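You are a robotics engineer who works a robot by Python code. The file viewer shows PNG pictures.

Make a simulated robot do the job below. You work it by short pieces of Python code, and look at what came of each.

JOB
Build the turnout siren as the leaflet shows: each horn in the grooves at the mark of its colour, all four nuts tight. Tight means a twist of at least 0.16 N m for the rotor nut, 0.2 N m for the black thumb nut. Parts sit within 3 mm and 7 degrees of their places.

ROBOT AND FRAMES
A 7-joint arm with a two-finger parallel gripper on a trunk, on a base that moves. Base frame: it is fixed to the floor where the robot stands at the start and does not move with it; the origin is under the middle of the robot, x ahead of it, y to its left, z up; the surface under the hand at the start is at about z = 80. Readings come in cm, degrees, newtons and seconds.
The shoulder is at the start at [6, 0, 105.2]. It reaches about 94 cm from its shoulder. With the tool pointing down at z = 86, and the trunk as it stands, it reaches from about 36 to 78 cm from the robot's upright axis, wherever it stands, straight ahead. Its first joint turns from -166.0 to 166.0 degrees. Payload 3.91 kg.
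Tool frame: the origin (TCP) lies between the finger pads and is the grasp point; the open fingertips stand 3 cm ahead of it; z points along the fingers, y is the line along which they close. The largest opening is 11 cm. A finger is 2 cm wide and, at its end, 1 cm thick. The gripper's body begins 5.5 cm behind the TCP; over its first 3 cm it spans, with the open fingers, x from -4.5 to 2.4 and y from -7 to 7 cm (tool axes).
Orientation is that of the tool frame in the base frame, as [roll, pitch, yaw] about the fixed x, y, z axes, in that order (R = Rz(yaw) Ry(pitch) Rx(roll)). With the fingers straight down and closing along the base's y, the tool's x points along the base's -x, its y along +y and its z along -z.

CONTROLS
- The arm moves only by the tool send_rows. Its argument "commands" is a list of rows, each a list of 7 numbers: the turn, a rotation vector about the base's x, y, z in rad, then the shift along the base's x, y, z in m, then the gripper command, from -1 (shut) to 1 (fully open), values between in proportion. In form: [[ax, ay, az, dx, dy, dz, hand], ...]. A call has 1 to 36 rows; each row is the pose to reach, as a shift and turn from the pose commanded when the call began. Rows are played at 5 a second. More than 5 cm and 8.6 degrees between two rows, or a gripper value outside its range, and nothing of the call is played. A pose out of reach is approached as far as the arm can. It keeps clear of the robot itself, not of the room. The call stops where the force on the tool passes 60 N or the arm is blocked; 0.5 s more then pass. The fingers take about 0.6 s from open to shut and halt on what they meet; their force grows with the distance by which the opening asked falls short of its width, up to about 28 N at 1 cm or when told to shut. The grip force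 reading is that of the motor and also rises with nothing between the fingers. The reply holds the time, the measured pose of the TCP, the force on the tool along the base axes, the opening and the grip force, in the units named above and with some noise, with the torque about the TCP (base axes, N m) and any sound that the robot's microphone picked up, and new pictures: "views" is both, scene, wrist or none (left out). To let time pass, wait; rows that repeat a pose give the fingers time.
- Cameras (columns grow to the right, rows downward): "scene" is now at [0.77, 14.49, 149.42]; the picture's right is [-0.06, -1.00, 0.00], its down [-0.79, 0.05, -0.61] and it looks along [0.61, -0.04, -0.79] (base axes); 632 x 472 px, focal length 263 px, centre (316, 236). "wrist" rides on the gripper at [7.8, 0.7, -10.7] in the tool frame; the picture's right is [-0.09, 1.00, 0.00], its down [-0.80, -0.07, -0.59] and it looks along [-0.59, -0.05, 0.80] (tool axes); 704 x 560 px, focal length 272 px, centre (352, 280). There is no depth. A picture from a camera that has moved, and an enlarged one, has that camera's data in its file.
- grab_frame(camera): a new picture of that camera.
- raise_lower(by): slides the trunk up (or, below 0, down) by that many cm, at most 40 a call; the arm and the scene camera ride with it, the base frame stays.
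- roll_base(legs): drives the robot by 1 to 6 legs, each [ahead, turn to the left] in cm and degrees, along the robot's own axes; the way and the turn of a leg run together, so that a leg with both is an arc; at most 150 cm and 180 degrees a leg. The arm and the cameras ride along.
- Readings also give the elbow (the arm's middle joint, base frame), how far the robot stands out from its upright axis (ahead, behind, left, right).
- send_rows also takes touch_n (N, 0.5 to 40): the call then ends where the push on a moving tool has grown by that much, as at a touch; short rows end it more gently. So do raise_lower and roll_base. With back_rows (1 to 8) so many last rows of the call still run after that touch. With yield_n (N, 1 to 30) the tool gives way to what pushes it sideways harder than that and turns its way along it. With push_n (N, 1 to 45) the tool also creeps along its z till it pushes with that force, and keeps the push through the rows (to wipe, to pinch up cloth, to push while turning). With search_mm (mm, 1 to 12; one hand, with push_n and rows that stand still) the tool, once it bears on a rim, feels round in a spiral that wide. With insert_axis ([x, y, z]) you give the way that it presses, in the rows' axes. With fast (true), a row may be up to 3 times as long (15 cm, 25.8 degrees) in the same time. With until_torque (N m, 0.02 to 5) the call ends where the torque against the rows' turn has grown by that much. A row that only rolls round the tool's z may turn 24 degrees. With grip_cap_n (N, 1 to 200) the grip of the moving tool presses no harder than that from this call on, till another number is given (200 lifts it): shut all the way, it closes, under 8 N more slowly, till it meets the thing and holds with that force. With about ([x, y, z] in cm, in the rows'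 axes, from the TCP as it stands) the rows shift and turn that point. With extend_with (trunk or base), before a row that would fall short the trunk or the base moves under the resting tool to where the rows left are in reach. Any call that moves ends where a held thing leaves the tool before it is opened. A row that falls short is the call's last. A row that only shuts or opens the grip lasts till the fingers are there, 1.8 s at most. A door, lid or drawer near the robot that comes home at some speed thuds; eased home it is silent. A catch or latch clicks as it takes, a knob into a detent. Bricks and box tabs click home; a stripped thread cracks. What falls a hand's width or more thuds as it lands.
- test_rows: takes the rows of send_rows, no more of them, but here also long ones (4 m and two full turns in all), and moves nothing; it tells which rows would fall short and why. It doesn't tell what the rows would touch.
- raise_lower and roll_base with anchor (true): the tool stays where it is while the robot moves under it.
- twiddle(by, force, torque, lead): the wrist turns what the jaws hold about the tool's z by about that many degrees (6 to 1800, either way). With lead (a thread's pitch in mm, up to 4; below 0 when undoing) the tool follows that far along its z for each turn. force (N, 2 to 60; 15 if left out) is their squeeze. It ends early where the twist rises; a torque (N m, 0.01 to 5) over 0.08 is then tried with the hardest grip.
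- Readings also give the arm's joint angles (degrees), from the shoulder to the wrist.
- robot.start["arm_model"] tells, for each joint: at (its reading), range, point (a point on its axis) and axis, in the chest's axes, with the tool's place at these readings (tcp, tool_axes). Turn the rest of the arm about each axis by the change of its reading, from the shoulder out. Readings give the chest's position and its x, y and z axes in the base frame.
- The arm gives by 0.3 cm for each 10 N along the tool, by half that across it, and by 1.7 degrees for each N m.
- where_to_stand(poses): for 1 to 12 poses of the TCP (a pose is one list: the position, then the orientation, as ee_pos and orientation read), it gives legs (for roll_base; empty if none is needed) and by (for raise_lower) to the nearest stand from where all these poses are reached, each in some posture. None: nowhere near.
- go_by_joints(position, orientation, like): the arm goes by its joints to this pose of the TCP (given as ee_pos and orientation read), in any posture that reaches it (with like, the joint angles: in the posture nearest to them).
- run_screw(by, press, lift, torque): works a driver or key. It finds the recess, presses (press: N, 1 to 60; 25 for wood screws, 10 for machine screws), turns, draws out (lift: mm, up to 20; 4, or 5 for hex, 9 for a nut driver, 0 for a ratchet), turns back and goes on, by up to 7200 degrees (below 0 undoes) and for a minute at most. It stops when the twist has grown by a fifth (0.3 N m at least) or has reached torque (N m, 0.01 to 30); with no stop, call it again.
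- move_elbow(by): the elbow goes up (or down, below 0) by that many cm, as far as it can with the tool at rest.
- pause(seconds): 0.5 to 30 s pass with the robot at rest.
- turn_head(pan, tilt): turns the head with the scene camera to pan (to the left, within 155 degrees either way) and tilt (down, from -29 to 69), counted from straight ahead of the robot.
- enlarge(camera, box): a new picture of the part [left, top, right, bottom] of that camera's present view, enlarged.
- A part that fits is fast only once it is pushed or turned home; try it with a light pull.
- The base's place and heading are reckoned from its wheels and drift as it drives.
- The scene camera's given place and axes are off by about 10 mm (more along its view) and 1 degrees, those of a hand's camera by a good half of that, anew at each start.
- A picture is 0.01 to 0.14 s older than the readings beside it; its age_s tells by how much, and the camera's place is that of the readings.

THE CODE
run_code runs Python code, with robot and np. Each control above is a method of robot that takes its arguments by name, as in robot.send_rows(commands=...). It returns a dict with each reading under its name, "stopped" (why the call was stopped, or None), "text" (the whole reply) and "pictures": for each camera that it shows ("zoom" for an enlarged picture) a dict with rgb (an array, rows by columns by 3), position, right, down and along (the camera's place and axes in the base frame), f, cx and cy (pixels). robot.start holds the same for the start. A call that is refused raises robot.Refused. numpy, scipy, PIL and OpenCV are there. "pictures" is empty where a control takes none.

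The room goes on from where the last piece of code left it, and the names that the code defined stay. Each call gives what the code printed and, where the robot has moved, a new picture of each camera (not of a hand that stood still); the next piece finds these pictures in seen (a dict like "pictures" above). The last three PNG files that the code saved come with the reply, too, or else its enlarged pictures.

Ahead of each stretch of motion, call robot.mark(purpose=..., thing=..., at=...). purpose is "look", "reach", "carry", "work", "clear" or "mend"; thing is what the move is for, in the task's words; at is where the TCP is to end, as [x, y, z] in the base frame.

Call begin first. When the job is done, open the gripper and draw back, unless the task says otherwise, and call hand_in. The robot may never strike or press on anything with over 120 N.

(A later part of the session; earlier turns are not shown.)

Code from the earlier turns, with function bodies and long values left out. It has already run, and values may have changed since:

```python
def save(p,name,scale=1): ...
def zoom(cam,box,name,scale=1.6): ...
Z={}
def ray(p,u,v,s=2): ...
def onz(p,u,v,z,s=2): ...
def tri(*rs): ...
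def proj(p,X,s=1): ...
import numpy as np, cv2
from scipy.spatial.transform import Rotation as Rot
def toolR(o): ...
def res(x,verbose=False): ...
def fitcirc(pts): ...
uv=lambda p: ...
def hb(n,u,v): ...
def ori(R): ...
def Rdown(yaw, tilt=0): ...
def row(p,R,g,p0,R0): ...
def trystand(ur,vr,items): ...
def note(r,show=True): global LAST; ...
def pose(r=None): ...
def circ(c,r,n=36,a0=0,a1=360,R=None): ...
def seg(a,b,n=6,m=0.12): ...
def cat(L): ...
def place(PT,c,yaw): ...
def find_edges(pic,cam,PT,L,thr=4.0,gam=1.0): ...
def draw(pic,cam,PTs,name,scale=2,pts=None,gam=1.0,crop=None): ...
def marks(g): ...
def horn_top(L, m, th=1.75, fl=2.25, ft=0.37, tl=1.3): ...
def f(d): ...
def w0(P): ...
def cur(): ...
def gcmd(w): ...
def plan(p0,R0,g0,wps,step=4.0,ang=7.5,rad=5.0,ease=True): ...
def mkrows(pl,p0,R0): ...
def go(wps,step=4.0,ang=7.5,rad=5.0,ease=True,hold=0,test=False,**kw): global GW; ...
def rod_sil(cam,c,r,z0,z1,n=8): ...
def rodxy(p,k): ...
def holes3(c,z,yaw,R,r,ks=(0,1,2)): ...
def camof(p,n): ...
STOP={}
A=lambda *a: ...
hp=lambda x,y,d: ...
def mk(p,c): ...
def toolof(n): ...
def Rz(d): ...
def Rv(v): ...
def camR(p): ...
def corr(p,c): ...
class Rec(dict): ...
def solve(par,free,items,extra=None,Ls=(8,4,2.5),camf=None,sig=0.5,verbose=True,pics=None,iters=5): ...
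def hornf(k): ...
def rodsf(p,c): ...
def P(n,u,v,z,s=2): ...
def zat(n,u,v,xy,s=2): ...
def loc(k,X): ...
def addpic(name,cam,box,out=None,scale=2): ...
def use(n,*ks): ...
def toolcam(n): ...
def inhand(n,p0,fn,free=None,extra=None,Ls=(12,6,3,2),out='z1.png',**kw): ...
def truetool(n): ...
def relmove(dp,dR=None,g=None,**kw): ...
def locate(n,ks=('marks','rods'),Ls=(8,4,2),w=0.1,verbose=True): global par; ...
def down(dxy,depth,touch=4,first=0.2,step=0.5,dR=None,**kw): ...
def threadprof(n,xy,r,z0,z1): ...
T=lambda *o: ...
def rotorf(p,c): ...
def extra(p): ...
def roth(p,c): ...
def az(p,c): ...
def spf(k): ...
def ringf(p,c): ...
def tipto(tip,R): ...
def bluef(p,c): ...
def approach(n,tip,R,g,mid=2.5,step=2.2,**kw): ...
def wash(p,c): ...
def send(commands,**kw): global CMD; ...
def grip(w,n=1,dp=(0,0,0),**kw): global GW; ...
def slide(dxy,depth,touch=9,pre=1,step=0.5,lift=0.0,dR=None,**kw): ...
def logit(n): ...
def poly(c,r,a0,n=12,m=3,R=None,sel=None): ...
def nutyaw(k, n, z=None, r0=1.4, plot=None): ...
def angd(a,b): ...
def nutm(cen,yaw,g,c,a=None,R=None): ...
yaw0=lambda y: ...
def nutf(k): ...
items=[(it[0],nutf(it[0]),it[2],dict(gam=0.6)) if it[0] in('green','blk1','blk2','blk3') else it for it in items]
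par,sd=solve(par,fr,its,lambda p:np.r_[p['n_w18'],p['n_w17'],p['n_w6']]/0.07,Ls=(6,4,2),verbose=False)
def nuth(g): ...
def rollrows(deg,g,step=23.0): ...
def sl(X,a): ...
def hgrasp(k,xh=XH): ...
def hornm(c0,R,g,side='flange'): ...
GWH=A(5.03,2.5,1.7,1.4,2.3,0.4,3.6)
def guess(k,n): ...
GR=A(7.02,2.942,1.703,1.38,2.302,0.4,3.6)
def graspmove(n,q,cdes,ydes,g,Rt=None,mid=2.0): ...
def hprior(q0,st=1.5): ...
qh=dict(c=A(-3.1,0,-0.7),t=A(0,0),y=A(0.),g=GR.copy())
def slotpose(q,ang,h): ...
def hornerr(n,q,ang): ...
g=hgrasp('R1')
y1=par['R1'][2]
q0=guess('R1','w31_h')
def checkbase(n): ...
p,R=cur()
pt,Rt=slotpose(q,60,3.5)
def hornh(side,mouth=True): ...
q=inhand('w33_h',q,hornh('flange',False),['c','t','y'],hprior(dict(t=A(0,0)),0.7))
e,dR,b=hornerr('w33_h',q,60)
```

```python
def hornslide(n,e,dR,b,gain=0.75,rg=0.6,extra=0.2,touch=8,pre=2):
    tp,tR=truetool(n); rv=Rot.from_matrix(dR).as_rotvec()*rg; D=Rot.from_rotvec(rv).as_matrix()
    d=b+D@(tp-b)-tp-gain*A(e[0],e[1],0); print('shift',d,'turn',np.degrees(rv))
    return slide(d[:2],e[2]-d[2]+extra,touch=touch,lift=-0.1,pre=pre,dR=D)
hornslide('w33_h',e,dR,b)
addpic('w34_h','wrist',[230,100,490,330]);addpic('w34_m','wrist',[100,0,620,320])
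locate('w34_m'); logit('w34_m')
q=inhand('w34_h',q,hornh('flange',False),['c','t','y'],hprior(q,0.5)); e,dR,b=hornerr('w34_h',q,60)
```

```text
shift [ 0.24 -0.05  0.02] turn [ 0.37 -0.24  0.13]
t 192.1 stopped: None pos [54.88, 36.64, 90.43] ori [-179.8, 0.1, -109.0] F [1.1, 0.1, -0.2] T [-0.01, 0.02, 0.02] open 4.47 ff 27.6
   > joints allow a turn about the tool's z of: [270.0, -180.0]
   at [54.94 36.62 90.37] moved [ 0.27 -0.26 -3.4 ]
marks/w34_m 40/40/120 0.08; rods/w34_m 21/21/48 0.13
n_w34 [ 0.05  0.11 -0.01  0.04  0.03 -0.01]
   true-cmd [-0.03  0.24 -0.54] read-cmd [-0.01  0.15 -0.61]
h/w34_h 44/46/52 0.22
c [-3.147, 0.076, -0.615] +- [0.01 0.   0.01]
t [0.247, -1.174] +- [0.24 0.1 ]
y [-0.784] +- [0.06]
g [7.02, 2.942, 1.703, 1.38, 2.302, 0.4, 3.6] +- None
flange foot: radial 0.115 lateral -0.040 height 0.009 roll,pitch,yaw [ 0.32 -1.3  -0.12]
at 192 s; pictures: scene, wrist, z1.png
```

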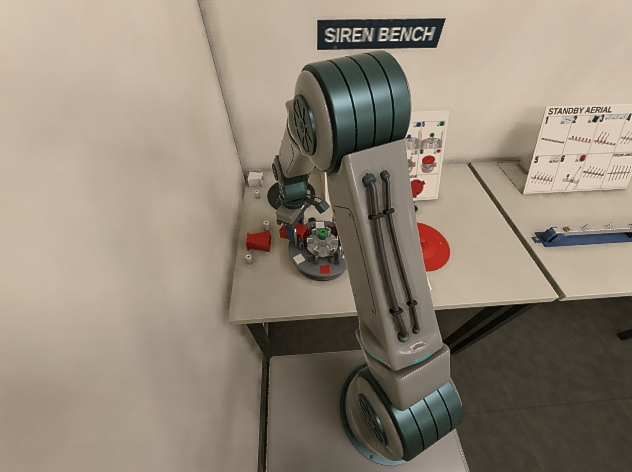

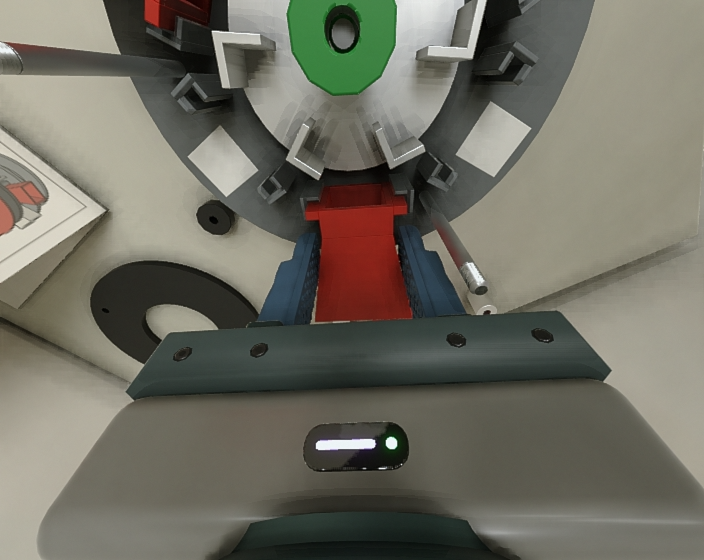

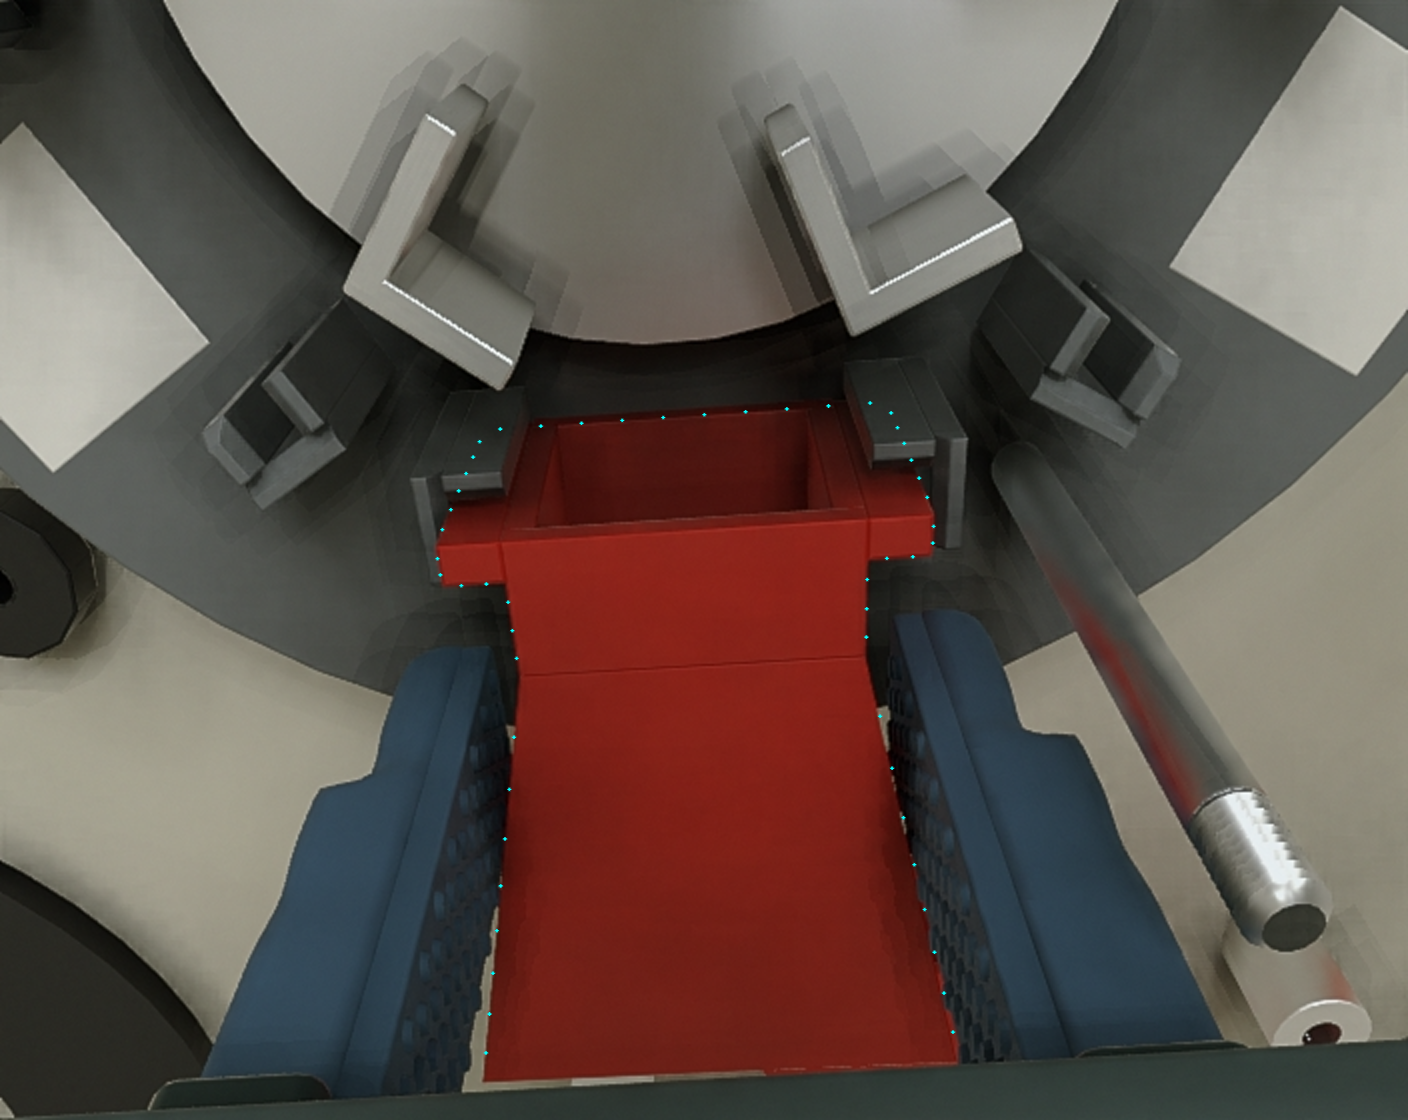

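```python
g=hgrasp('R2'); p,R=cur(); y2=par['R2'][2]+180
robot.mark(purpose='clear',thing='second red horn',at=[float(p[0]),float(p[1]),99])
grip(5.6,dp=(0,0,-0.03))
robot.mark(purpose='reach',thing='third red horn',at=[float(g[0]),float(g[1]),84.3])
go([(p+[0,0,8.5],R,5.7,1.5),([g[0],g[1]-1,98],Rdown(y2-2),6.2,4),([g[0],g[1],89.5],Rdown(y2),6.2)])
addpic('w35_h','wrist',[230,60,490,300]); addpic('s35','scene',[225,195,380,300],'z2.png')
def guess(k,n):
    tp,tR=truetool(n); M=tR.T@Rz(par[k][2]); y=np.degrees(np.arctan2(M[1,0],M[0,0])); e=Rot.from_matrix(M@Rz(-y)).as_rotvec()*57.3
    return dict(c=tR.T@(np.array([*par[k][:2],83.6])-tp),t=e[:2].copy(),y=A(y%360 if abs(y)>90 else y),g=(GR if k[0]=='R' else GWH).copy())
q0=guess('R2','w35_h'); print(q0); q=inhand('w35_h',q0,hornh('mouth'),['c','t','y'],hprior(q0,0.1))
```

```text
t 192.6 stopped: None pos [54.88, 36.56, 90.44] ori [-179.8, 0.2, -109.0] F [0.6, -0.2, 0.3] T [0.0, -0.03, 0.04] open 5.58 ff 0.0
   > joints allow a turn about the tool's z of: [270.0, -180.0]
t 195.0 stopped: None pos [54.48, 49.23, 89.52] ori [-180.0, -0.5, -83.2] F [0.2, 0.5, -0.3] T [-0.01, 0.01, -0.03] open 6.18 ff 0.1
   > joints allow a turn about the tool's z of: [270.0, -160.0]
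   at [54.55 49.31 89.38] err [ 0.04 -0.02 -0.12] rot err [-0.46  0.08 -0.  ] j [-29.4, 40.1, 1.9, 94.2, -2.2, 46.0, -54.4] rows 10
{'c': array([ 3.17,  0.02, -5.75]), 't': array([-0.13, -0.45]), 'y': array([180.]), 'g': array([7.02, 2.94, 1.7 , 1.38, 2.3 , 0.4 , 3.6 ])}
h/w35_h 60/60/68 0.12
c [3.22, -0.073, -5.981] +- [0.01 0.   0.01]
t [-0.146, -0.467] +- [0.09 0.08]
y [179.999] +- [0.06]
g [7.02, 2.942, 1.703, 1.38, 2.302, 0.4, 3.6] +- None
at 195 s; pictures: scene, wrist, z2.png, z1.png
```

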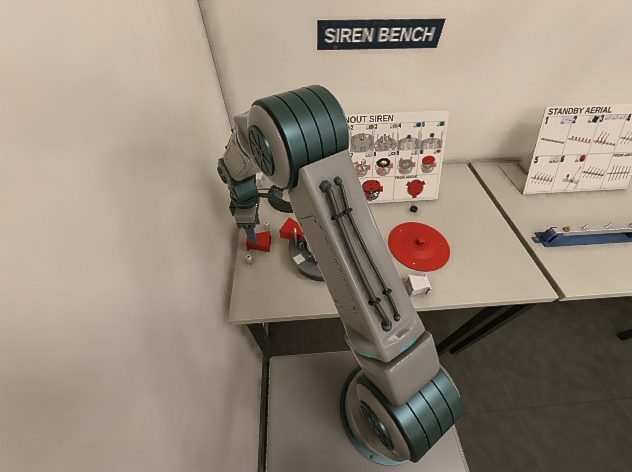

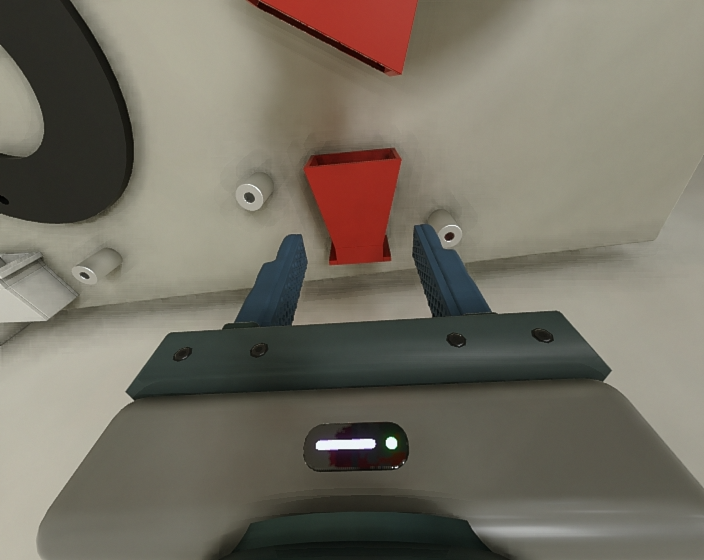

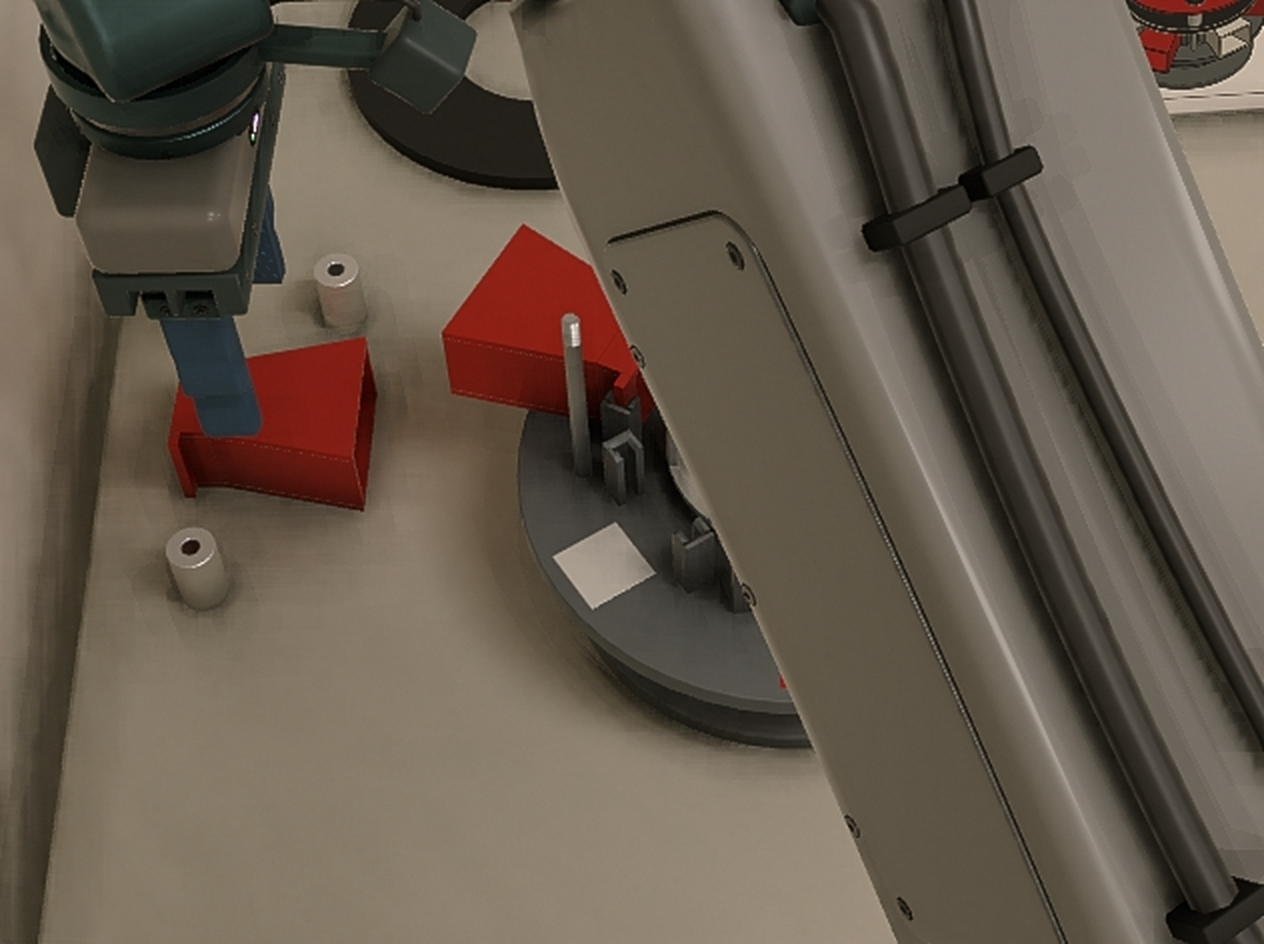

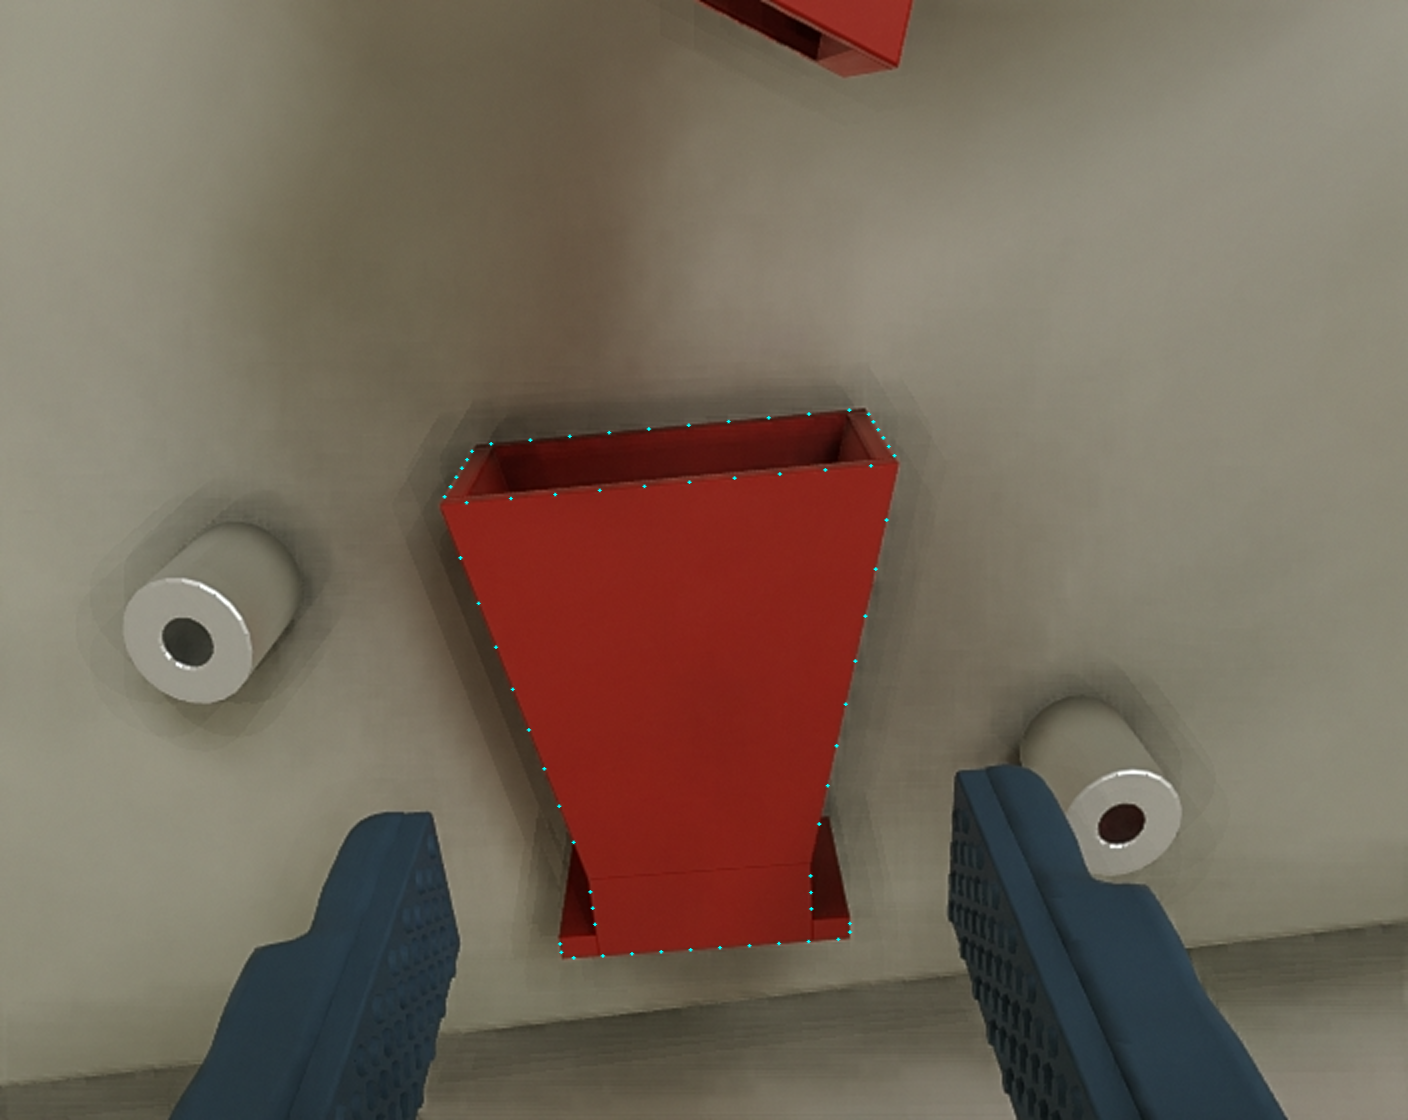

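```python
def hornh(side,mouth=True):
    def f(p,c):
        R=Rv([*p['t'],0])@Rz(p['y'][0]); Pp,Tt=hornm(p['c'],R,p['g'],side)
        if side=='mouth':
            L,m,th,tl,fl,ft,H=p['g']; E=cat([seg((ft,s*fl,0),(ft,s*fl,-1.6),3) for s in(1,-1)])
            return np.vstack([Pp[10:],E[0]@R.T+p['c']]),np.vstack([Tt[10:],E[1]@R.T])
        return (Pp,Tt) if mouth else (Pp[10:],Tt[10:])
    return f
graspmove('w35_h',q,(3.1,0,-0.7),180,5.8)
grip(0)
addpic('w36_h','wrist',[230,100,490,330])
qm=dict(c=A(3.1,0,-0.65),t=A(0,0),y=A(180.),g=GR.copy())
q=inhand('w36_h',qm,hornh('mouth'),['c','t','y'],hprior(qm,0.5),out='z2.png')
p,R=cur(); pt,Rt=slotpose(q,180,3.5)
robot.mark(purpose='carry',thing='third red horn into the grooves at a red mark',at=[float(v) for v in slotpose(q,180,0)[0]])
go([(p+[0,0,8],R,0,2),(p+[-2,-4,17],Rdown(80),0,5),([pt[0],pt[1],102],Rt,0,3),(pt,Rt,0)],ang=8.3)
addpic('w37_h','wrist',[230,100,490,330]);addpic('w37_m','wrist',[150,80,570,340]); addpic('s37','scene',[280,205,370,300],'z3.png')
locate('w37_m'); logit('w37_m')
q=inhand('w37_h',q,hornh('mouth'),['c','t','y'],hprior(q,0.5)); e,dR,b=hornerr('w37_h',q,180)
```

```text
d [ 0.05  0.08 -5.31] yaw -263.14307461248666
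t 196.6 stopped: None pos [54.47, 49.19, 84.39] ori [-180.0, 0.3, -83.2] F [-0.7, 0.2, 0.4] T [0.02, 0.0, -0.01] open 5.78 ff 0.0
   > joints allow a turn about the tool's z of: [270.0, -160.0]
   at [54.48 49.21 84.15] err [-0.13 -0.18  0.08] rot err [0.42 0.21 0.01] j [-28.8, 45.1, 2.5, 95.3, -2.3, 39.4, -54.5] rows 5
t 197.6 stopped: None pos [54.47, 49.21, 84.42] ori [-180.0, 0.3, -83.2] F [-0.4, 1.0, -0.6] T [-0.02, -0.02, -0.01] open 4.54 ff 27.9
   > mean force: [-0.24, -0.33, -0.14]
   > joints allow a turn about the tool's z of: [270.0, -160.0]
h/w36_h 63/64/64 0.10
c [3.209, -0.017, -0.691] +- [0.01 0.   0.01]
t [-0.317, 0.452] +- [0.15 0.13]
y [179.771] +- [0.05]
g [7.02, 2.942, 1.703, 1.38, 2.302, 0.4, 3.6] +- None
t 201.5 stopped: None pos [43.23, 26.82, 94.12] ori [179.8, 0.2, -169.1] F [-0.3, -0.9, -0.7] T [-0.01, 0.0, 0.02] open 4.53 ff 27.6
   > joints allow a turn about the tool's z of: [220.0, -190.0]
   at [43.28 26.86 94.06] err [ 0.08 -0.04  0.09] rot err [-0.09  0.16  0.26] j [-28.0, 11.1, -15.3, 135.8, 5.5, 33.4, 7.6] rows 17
marks/w37_m 21/32/120 0.30; rods/w37_m 9/12/48 0.38
n_w37 [-0.01  0.02 -0.09 -0.02  0.09  0.04]
   true-cmd [ 0.02  0.1  -0.46] read-cmd [ 0.05  0.09 -0.54]
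h/w37_h 63/64/64 0.10
c [3.214, -0.019, -0.696] +- [0.01 0.   0.01]
t [-0.091, 0.536] +- [0.13 0.12]
y [179.833] +- [0.05]
g [7.02, 2.942, 1.703, 1.38, 2.302, 0.4, 3.6] +- None
flange foot: radial -0.036 lateral 0.010 height 3.660 roll,pitch,yaw [-0.25 -0.24  0.34]
at 202 s; pictures: scene, wrist, z2.png, z3.png, z1.png
```

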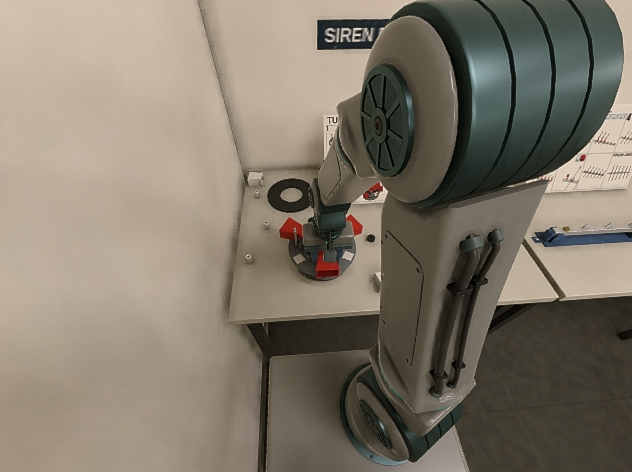

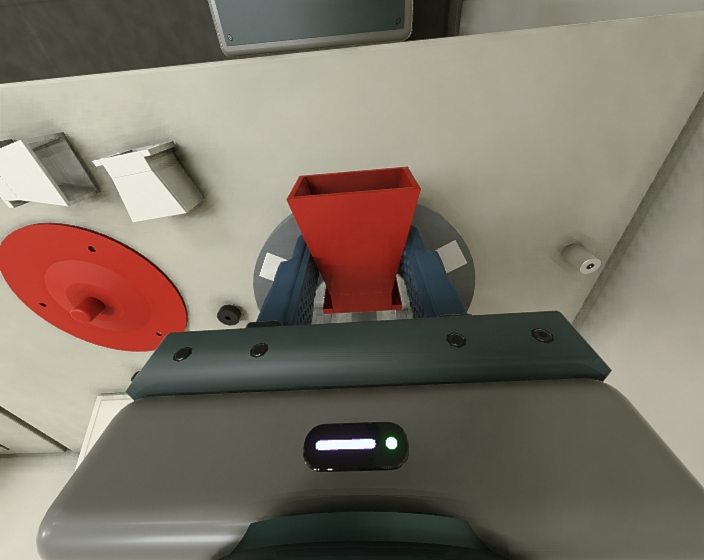

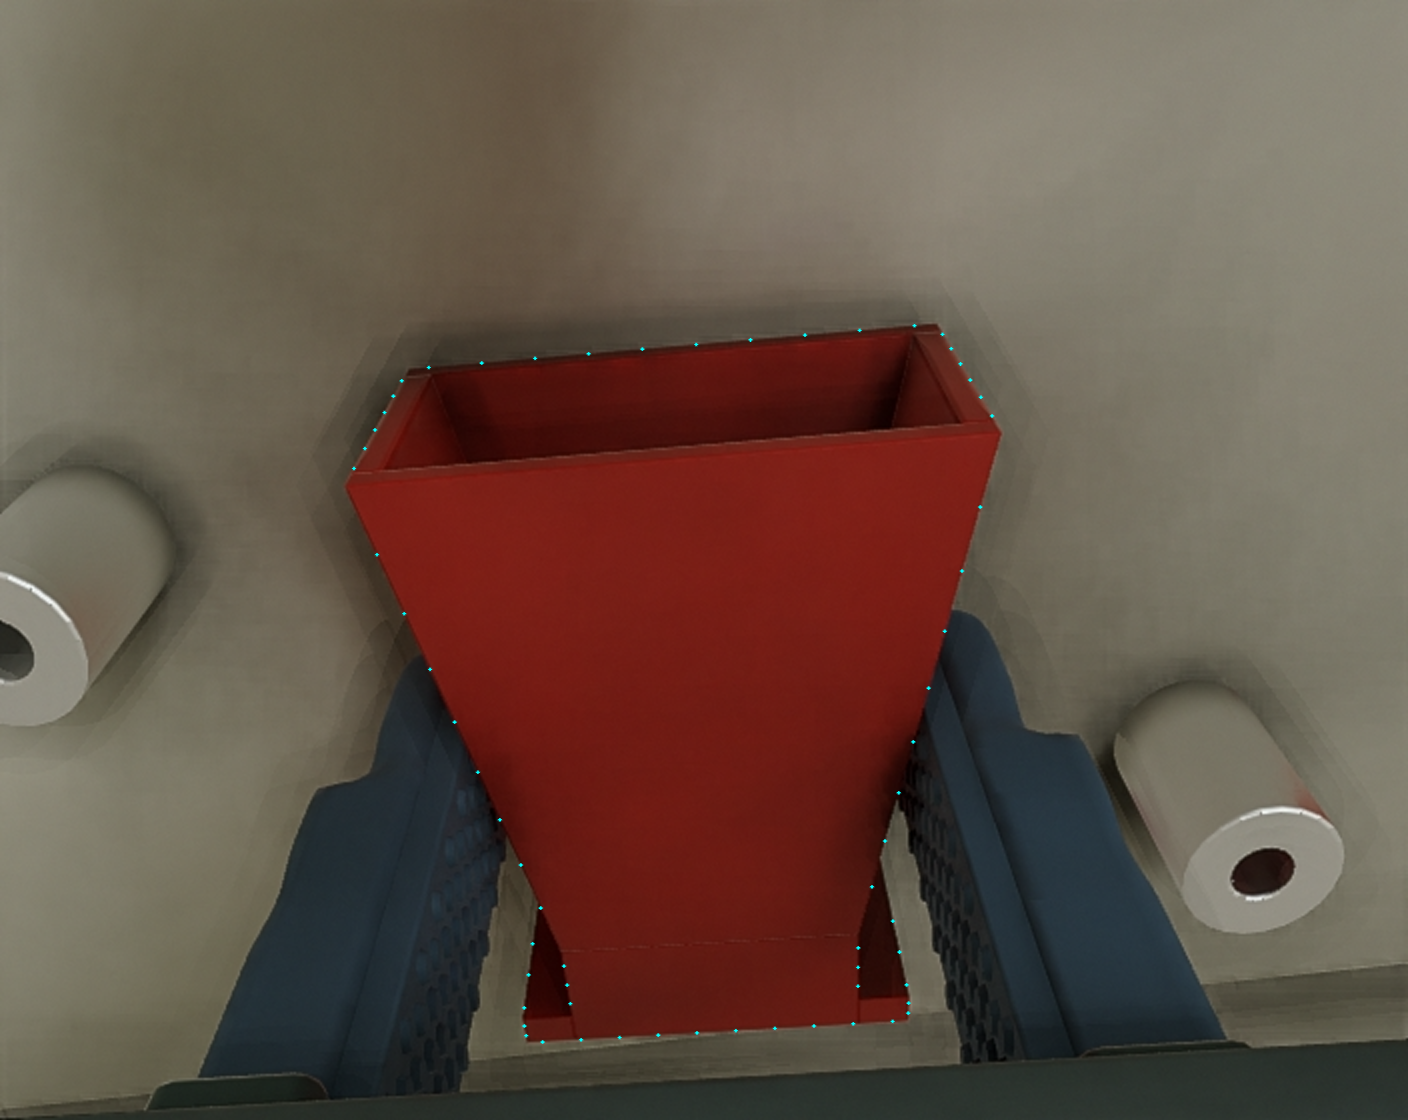

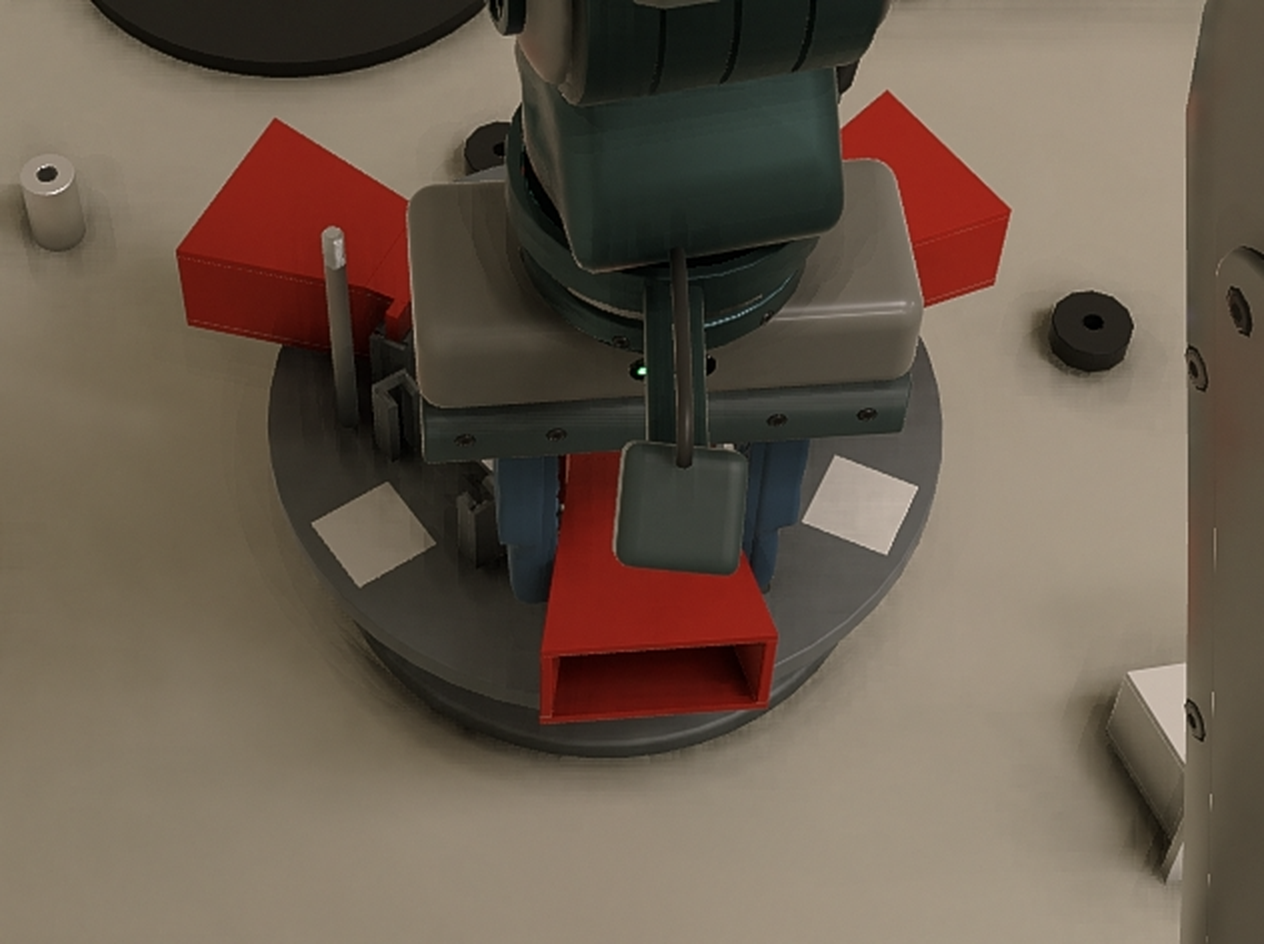

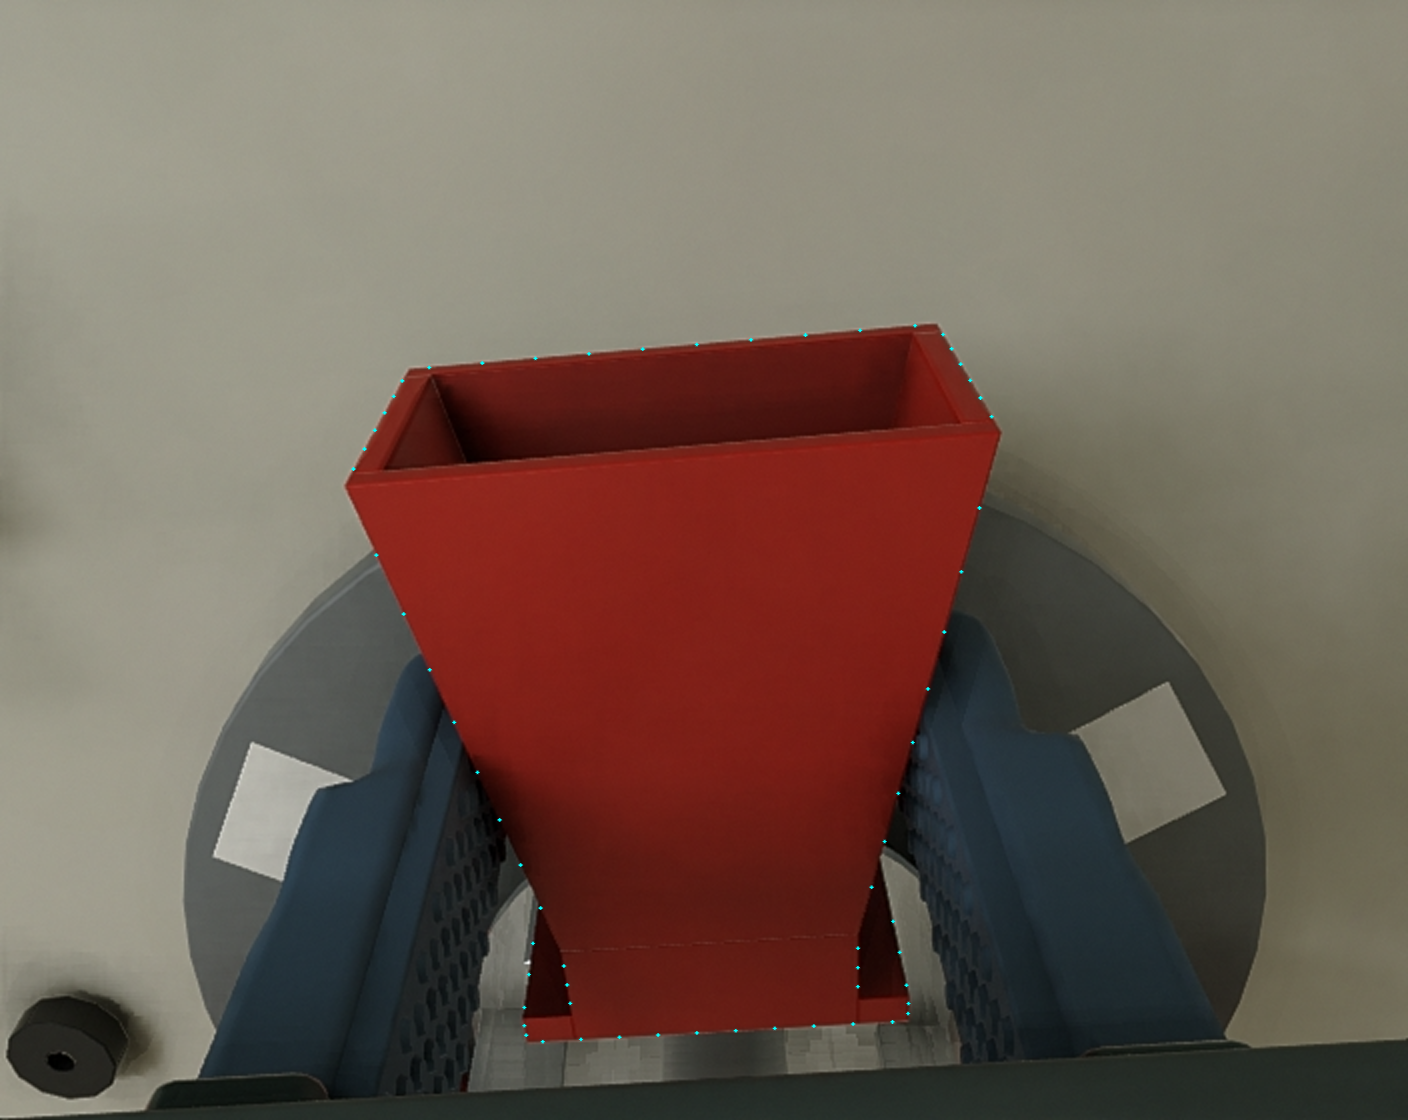

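```python
addpic('w37_l','wrist',[0,120,290,350]);addpic('w37_r','wrist',[420,200,620,320])
def sel_item(name,fn,ns,mask,**kw): return (name,lambda p,c:tuple(a[mask] for a in fn(p,c)),ns,kw)
def visible(n,PT,boxes):
    c=camof(par,n); u=proj(c,PT[0]); W=Z[n]; base=Z['W1']
    uu=(u-[W['cx'],W['cy']])/W['f']*272+[352,280]
    from matplotlib.path import Path
    return ~np.any([Path(b).contains_points(uu) for b in boxes],0)
def fullpix(n,Pp):
    W=Z[n]; return (proj(camof(par,n),Pp)-[W['cx'],W['cy']])/W['f']*272+[352,280]
def inpoly(u,poly): 
    pl=np.array(poly,np.float32); return np.array([cv2.pointPolygonTest(pl,(float(a),float(b)),False)>=0 for a,b in u])
BODY=[(0,400),(120,395),(160,328),(565,305),(615,365),(704,400),(704,600),(0,600)]
def locate2(ns,ks,occ=(),w=0.1,Ls=(6,3,2),out=None):
    global par
    k='n_'+STOP[ns[0]]; its=[]
    for it in items:
        if it[0] not in ks: continue
        for n in ns:
            Pp=it[1](par,camof(par,n))[0]; u=fullpix(n,Pp); m=~inpoly(u,BODY)
            for o in occ: m&=~inpoly(u,o)
            if m.sum(): its.append(sel_item(it[0],it[1],[n],m,**(it[3] if len(it)>3 else {})))
    par,s=solve(par,[k],its,lambda p:p[k]/w,Ls=Ls); print(k,np.round(par[k],3),s[k])
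    if out: c=camof(par,ns[0]); draw(Z[ns[0]],c,[it[1](par,c) for it in its if it[2]==[ns[0]]],out)
occ=[[(283,170),(425,160),(425,225),(445,250),(475,330),(243,335),(272,262),(295,235)]]
locate2(['w37_m','w37_l','w37_r','w37_h'],('marks','W1','W2','lid','lidh','blk2','sp3'),occ)
e,dR,b=hornerr('w37_h',q,180)
tp,tR=truetool('w37_h'); Rh=tR@Rv([*q['t'],0])@Rz(q['y'][0]); o=tp+tR@q['c']
c=camof(par,'s37'); draw(Z['s37'],c,[hornm(o,Rh,GR,'mouth'),mk(par,c)],'z1.png')
```

```text
marks/w37_m 16/16/16 0.11; marks/w37_l 7/7/16 0.06; marks/w37_r 9/9/16 0.43; marks/w37_h 16/16/16 0.14; W1/w37_m 12/12/30 0.10; W1/w37_l 30/30/30 0.13; W2/w37_l 20/20/30 0.18; lidh/w37_l 28/28/28 0.19; lid/w37_m 6/6/33 0.12; lid/w37_l 26/26/33 0.09; blk2/w37_m 24/24/24 0.35; blk2/w37_l 24/24/24 0.30; blk2/w37_h 24/24/24 0.28; sp3/w37_r 26/28/28 0.16
n_w37 [ 0.1   0.03  0.01 -0.02 -0.05 -0.04] [0.01 0.01 0.   0.02 0.01 0.01]
flange foot: radial -0.107 lateral -0.044 height 3.589 roll,pitch,yaw [-0.1  -0.24  0.32]
at 202 s; pictures: z1.png
```

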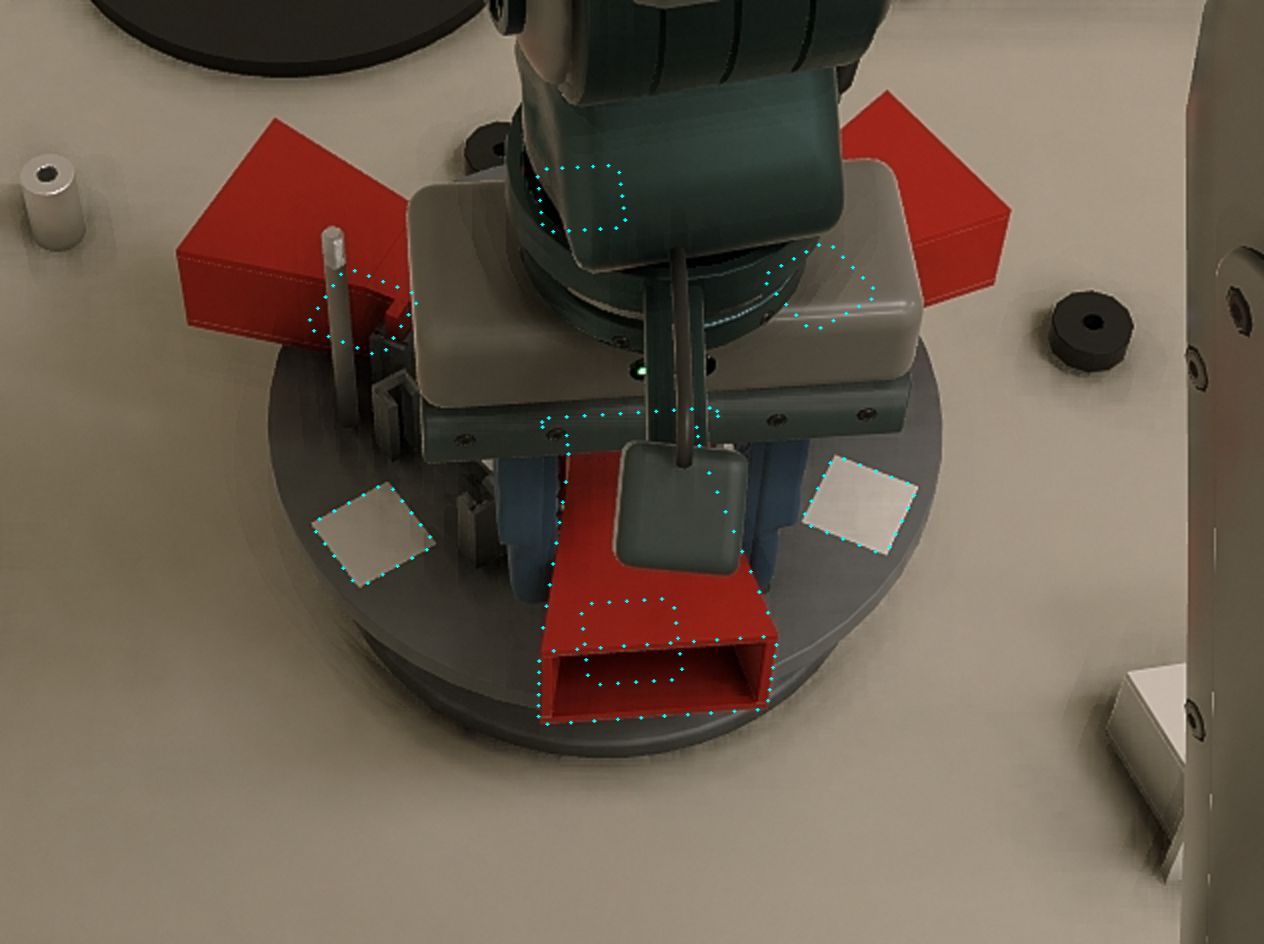

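```python
hornslide('w37_h',e,dR,b,gain=0.9,pre=1,extra=0.25)
addpic('w38_h','wrist',[230,100,490,330]);addpic('w38_m','wrist',[150,80,570,340]);addpic('w38_l','wrist',[0,120,290,350])
locate2(['w38_m','w38_l'],('marks','W1','W2','lid','lidh','blk2'),occ); logit('w38_m')
q=inhand('w38_h',q,hornh('mouth'),['c','t','y'],hprior(q,0.5)); e,dR,b=hornerr('w38_h',q,180)
```

```text
shift [-0.1  -0.04 -0.01] turn [-0.03 -0.15 -0.19]
t 204.4 stopped: stopped in row 10: the force on the tool changed by as much as was asked; the commanded pose now lies on the row's line, as far along as the tool got pos [43.24, 26.84, 90.51] ori [-179.8, 0.4, -169.8] F [0.1, 0.0, 0.2] T [0.01, 0.02, 0.0] open 4.53 ff 27.5
   > joints allow a turn about the tool's z of: [220.0, -250.0]
   > stopped in row 10: the force on the tool changed by as much as was asked; the commanded pose now lies on the row's line, as far along as the tool got
   at [43.3  27.07 90.41] moved [ 0.02  0.21 -3.65]
marks/w38_m 17/17/17 0.21; marks/w38_l 7/7/17 0.08; W1/w38_m 3/3/30 0.06; W1/w38_l 28/29/30 0.10; W2/w38_l 8/8/30 0.08; lidh/w38_l 28/28/33 0.16; lid/w38_m 2/2/31 0.32; lid/w38_l 14/14/31 0.18
n_w38 [-0.06 -0.06 -0.03  0.02 -0.1  -0.06] [0.01 0.01 0.01 0.03 0.02 0.02]
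   true-cmd [ 0.11  0.26 -0.55] read-cmd [ 0.17  0.35 -0.54]
h/w38_h 60/61/64 0.14
c [3.211, -0.021, -0.686] +- [0.01 0.   0.01]
t [-0.088, 0.389] +- [0.14 0.12]
y [179.803] +- [0.05]
g [7.02, 2.942, 1.703, 1.38, 2.302, 0.4, 3.6] +- None
flange foot: radial -0.056 lateral -0.043 height -0.074 roll,pitch,yaw [ 0.13  0.03 -0.28]
at 204 s; pictures: scene, wrist, z1.png
```

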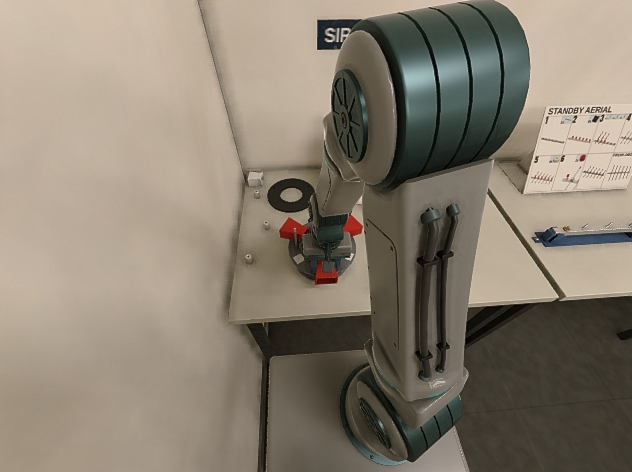

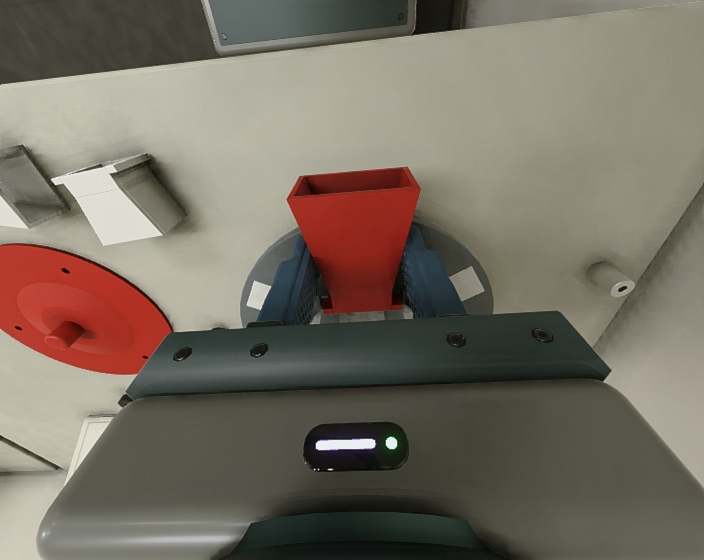

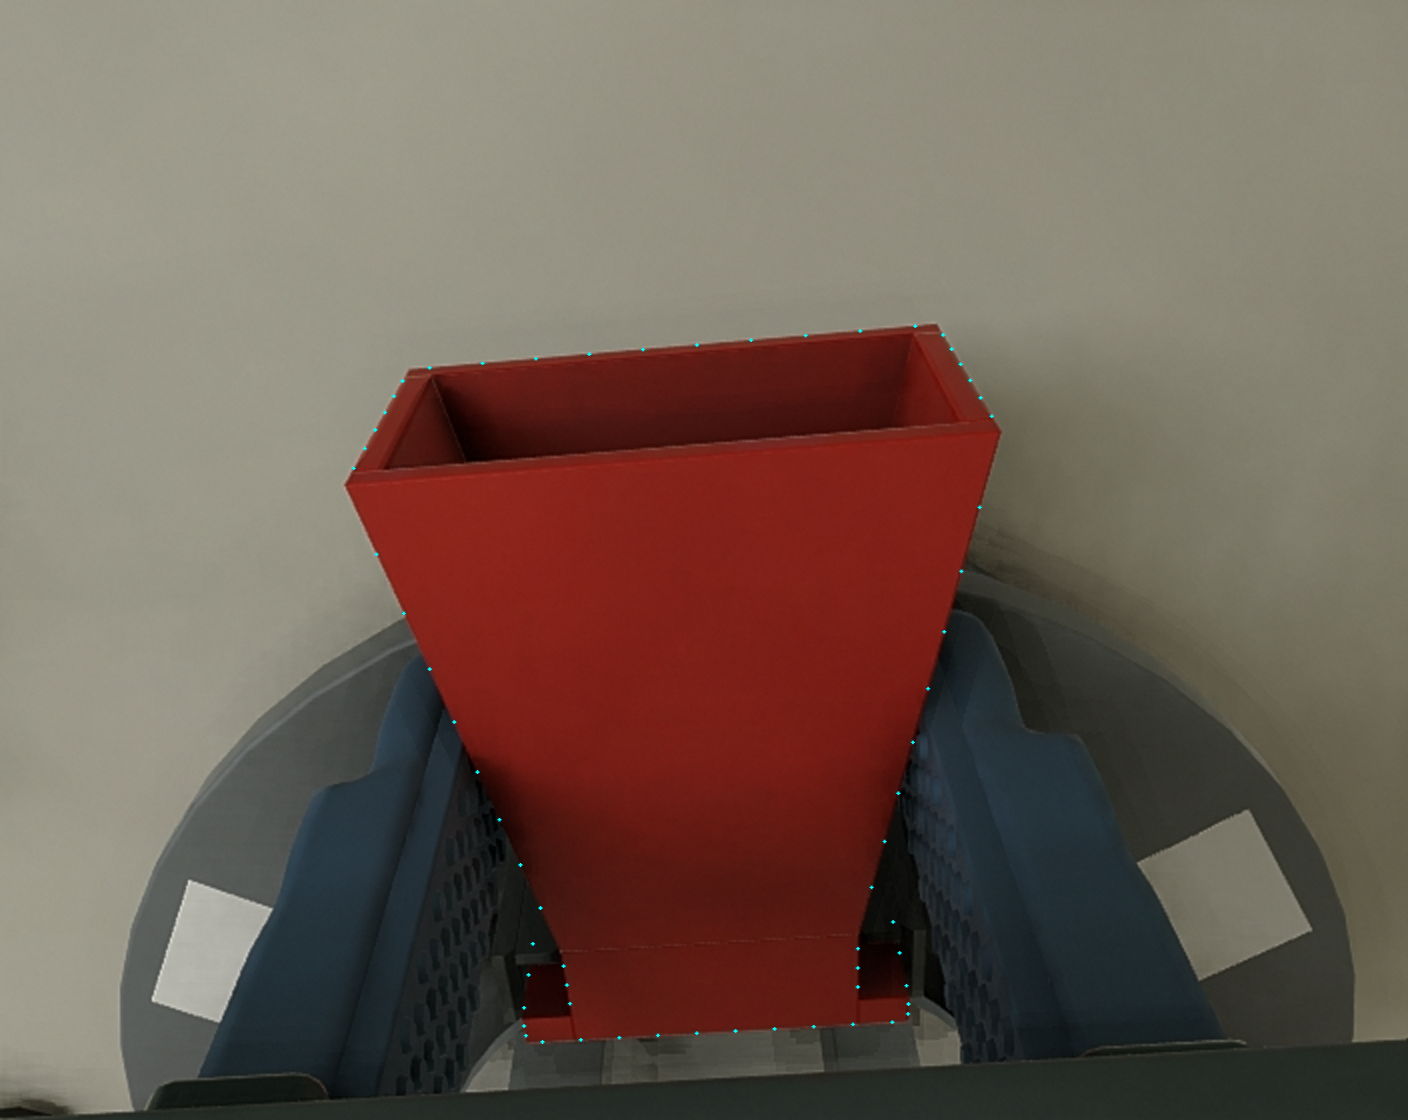

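```python
g=hgrasp('W1'); p,R=cur(); y=par['W1'][2]
robot.mark(purpose='clear',thing='third red horn',at=[float(p[0]),float(p[1]),100])
grip(5.6)
robot.mark(purpose='reach',thing='first white horn',at=[float(g[0]),float(g[1]),84.3])
go([(p+[0,0,10.5],R,5.7,2.5),([g[0],g[1]+1,99.5],Rdown(y),6.2,5),([g[0],g[1],89.5],Rdown(y),6.2)])
addpic('w39_h','wrist',[230,60,490,300]); addpic('s39','scene',[270,195,380,300],'z2.png')
q0=guess('W1','w39_h'); print(q0); q=inhand('w39_h',q0,hornh('flange'),None,lambda p:np.r_[(p['t']-q0['t'])/0.1,(p['g']-GWH)/[.05,.05,.005,.05,.003,.005,.005]])
```

```text
t 204.9 stopped: None pos [43.24, 26.85, 90.5] ori [-179.9, 0.2, -169.8] F [-0.1, 1.6, 0.8] T [0.02, 0.01, 0.01] open 5.62 ff 0.0
   > mean force: [0.1, 0.26, 0.62]
   > joints allow a turn about the tool's z of: [220.0, -250.0]
t 207.5 stopped: None pos [44.82, 9.5, 89.59] ori [-179.9, -0.1, -164.0] F [0.2, 0.3, 0.4] T [-0.01, 0.01, -0.04] open 6.11 ff 0.1
   > joints allow a turn about the tool's z of: [260.0, -210.0]
   at [44.81  9.48 89.52] err [-0.01 -0.45  0.02] rot err [-0.02  0.11  0.18] j [-4.3, 17.8, -23.4, 139.2, 16.0, 25.3, -38.6] rows 11
{'c': array([-2.95,  0.44, -5.93]), 't': array([-0.01, -0.12]), 'y': array([-0.17]), 'g': array([5.03, 2.5 , 1.7 , 1.4 , 2.3 , 0.4 , 3.6 ])}
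h/w39_h 55/60/62 0.08
c [-2.952, 0.452, -5.968] +- [0.01 0.   0.03]
t [-0.024, -0.176] +- [0.09 0.09]
y [-0.201] +- [0.08]
g [4.986, 2.487, 1.702, 1.392, 2.3, 0.398, 3.599] +- [0.01 0.01 0.   0.03 0.   0.   0.  ]
at 208 s; pictures: scene, wrist, z2.png, z1.png
```

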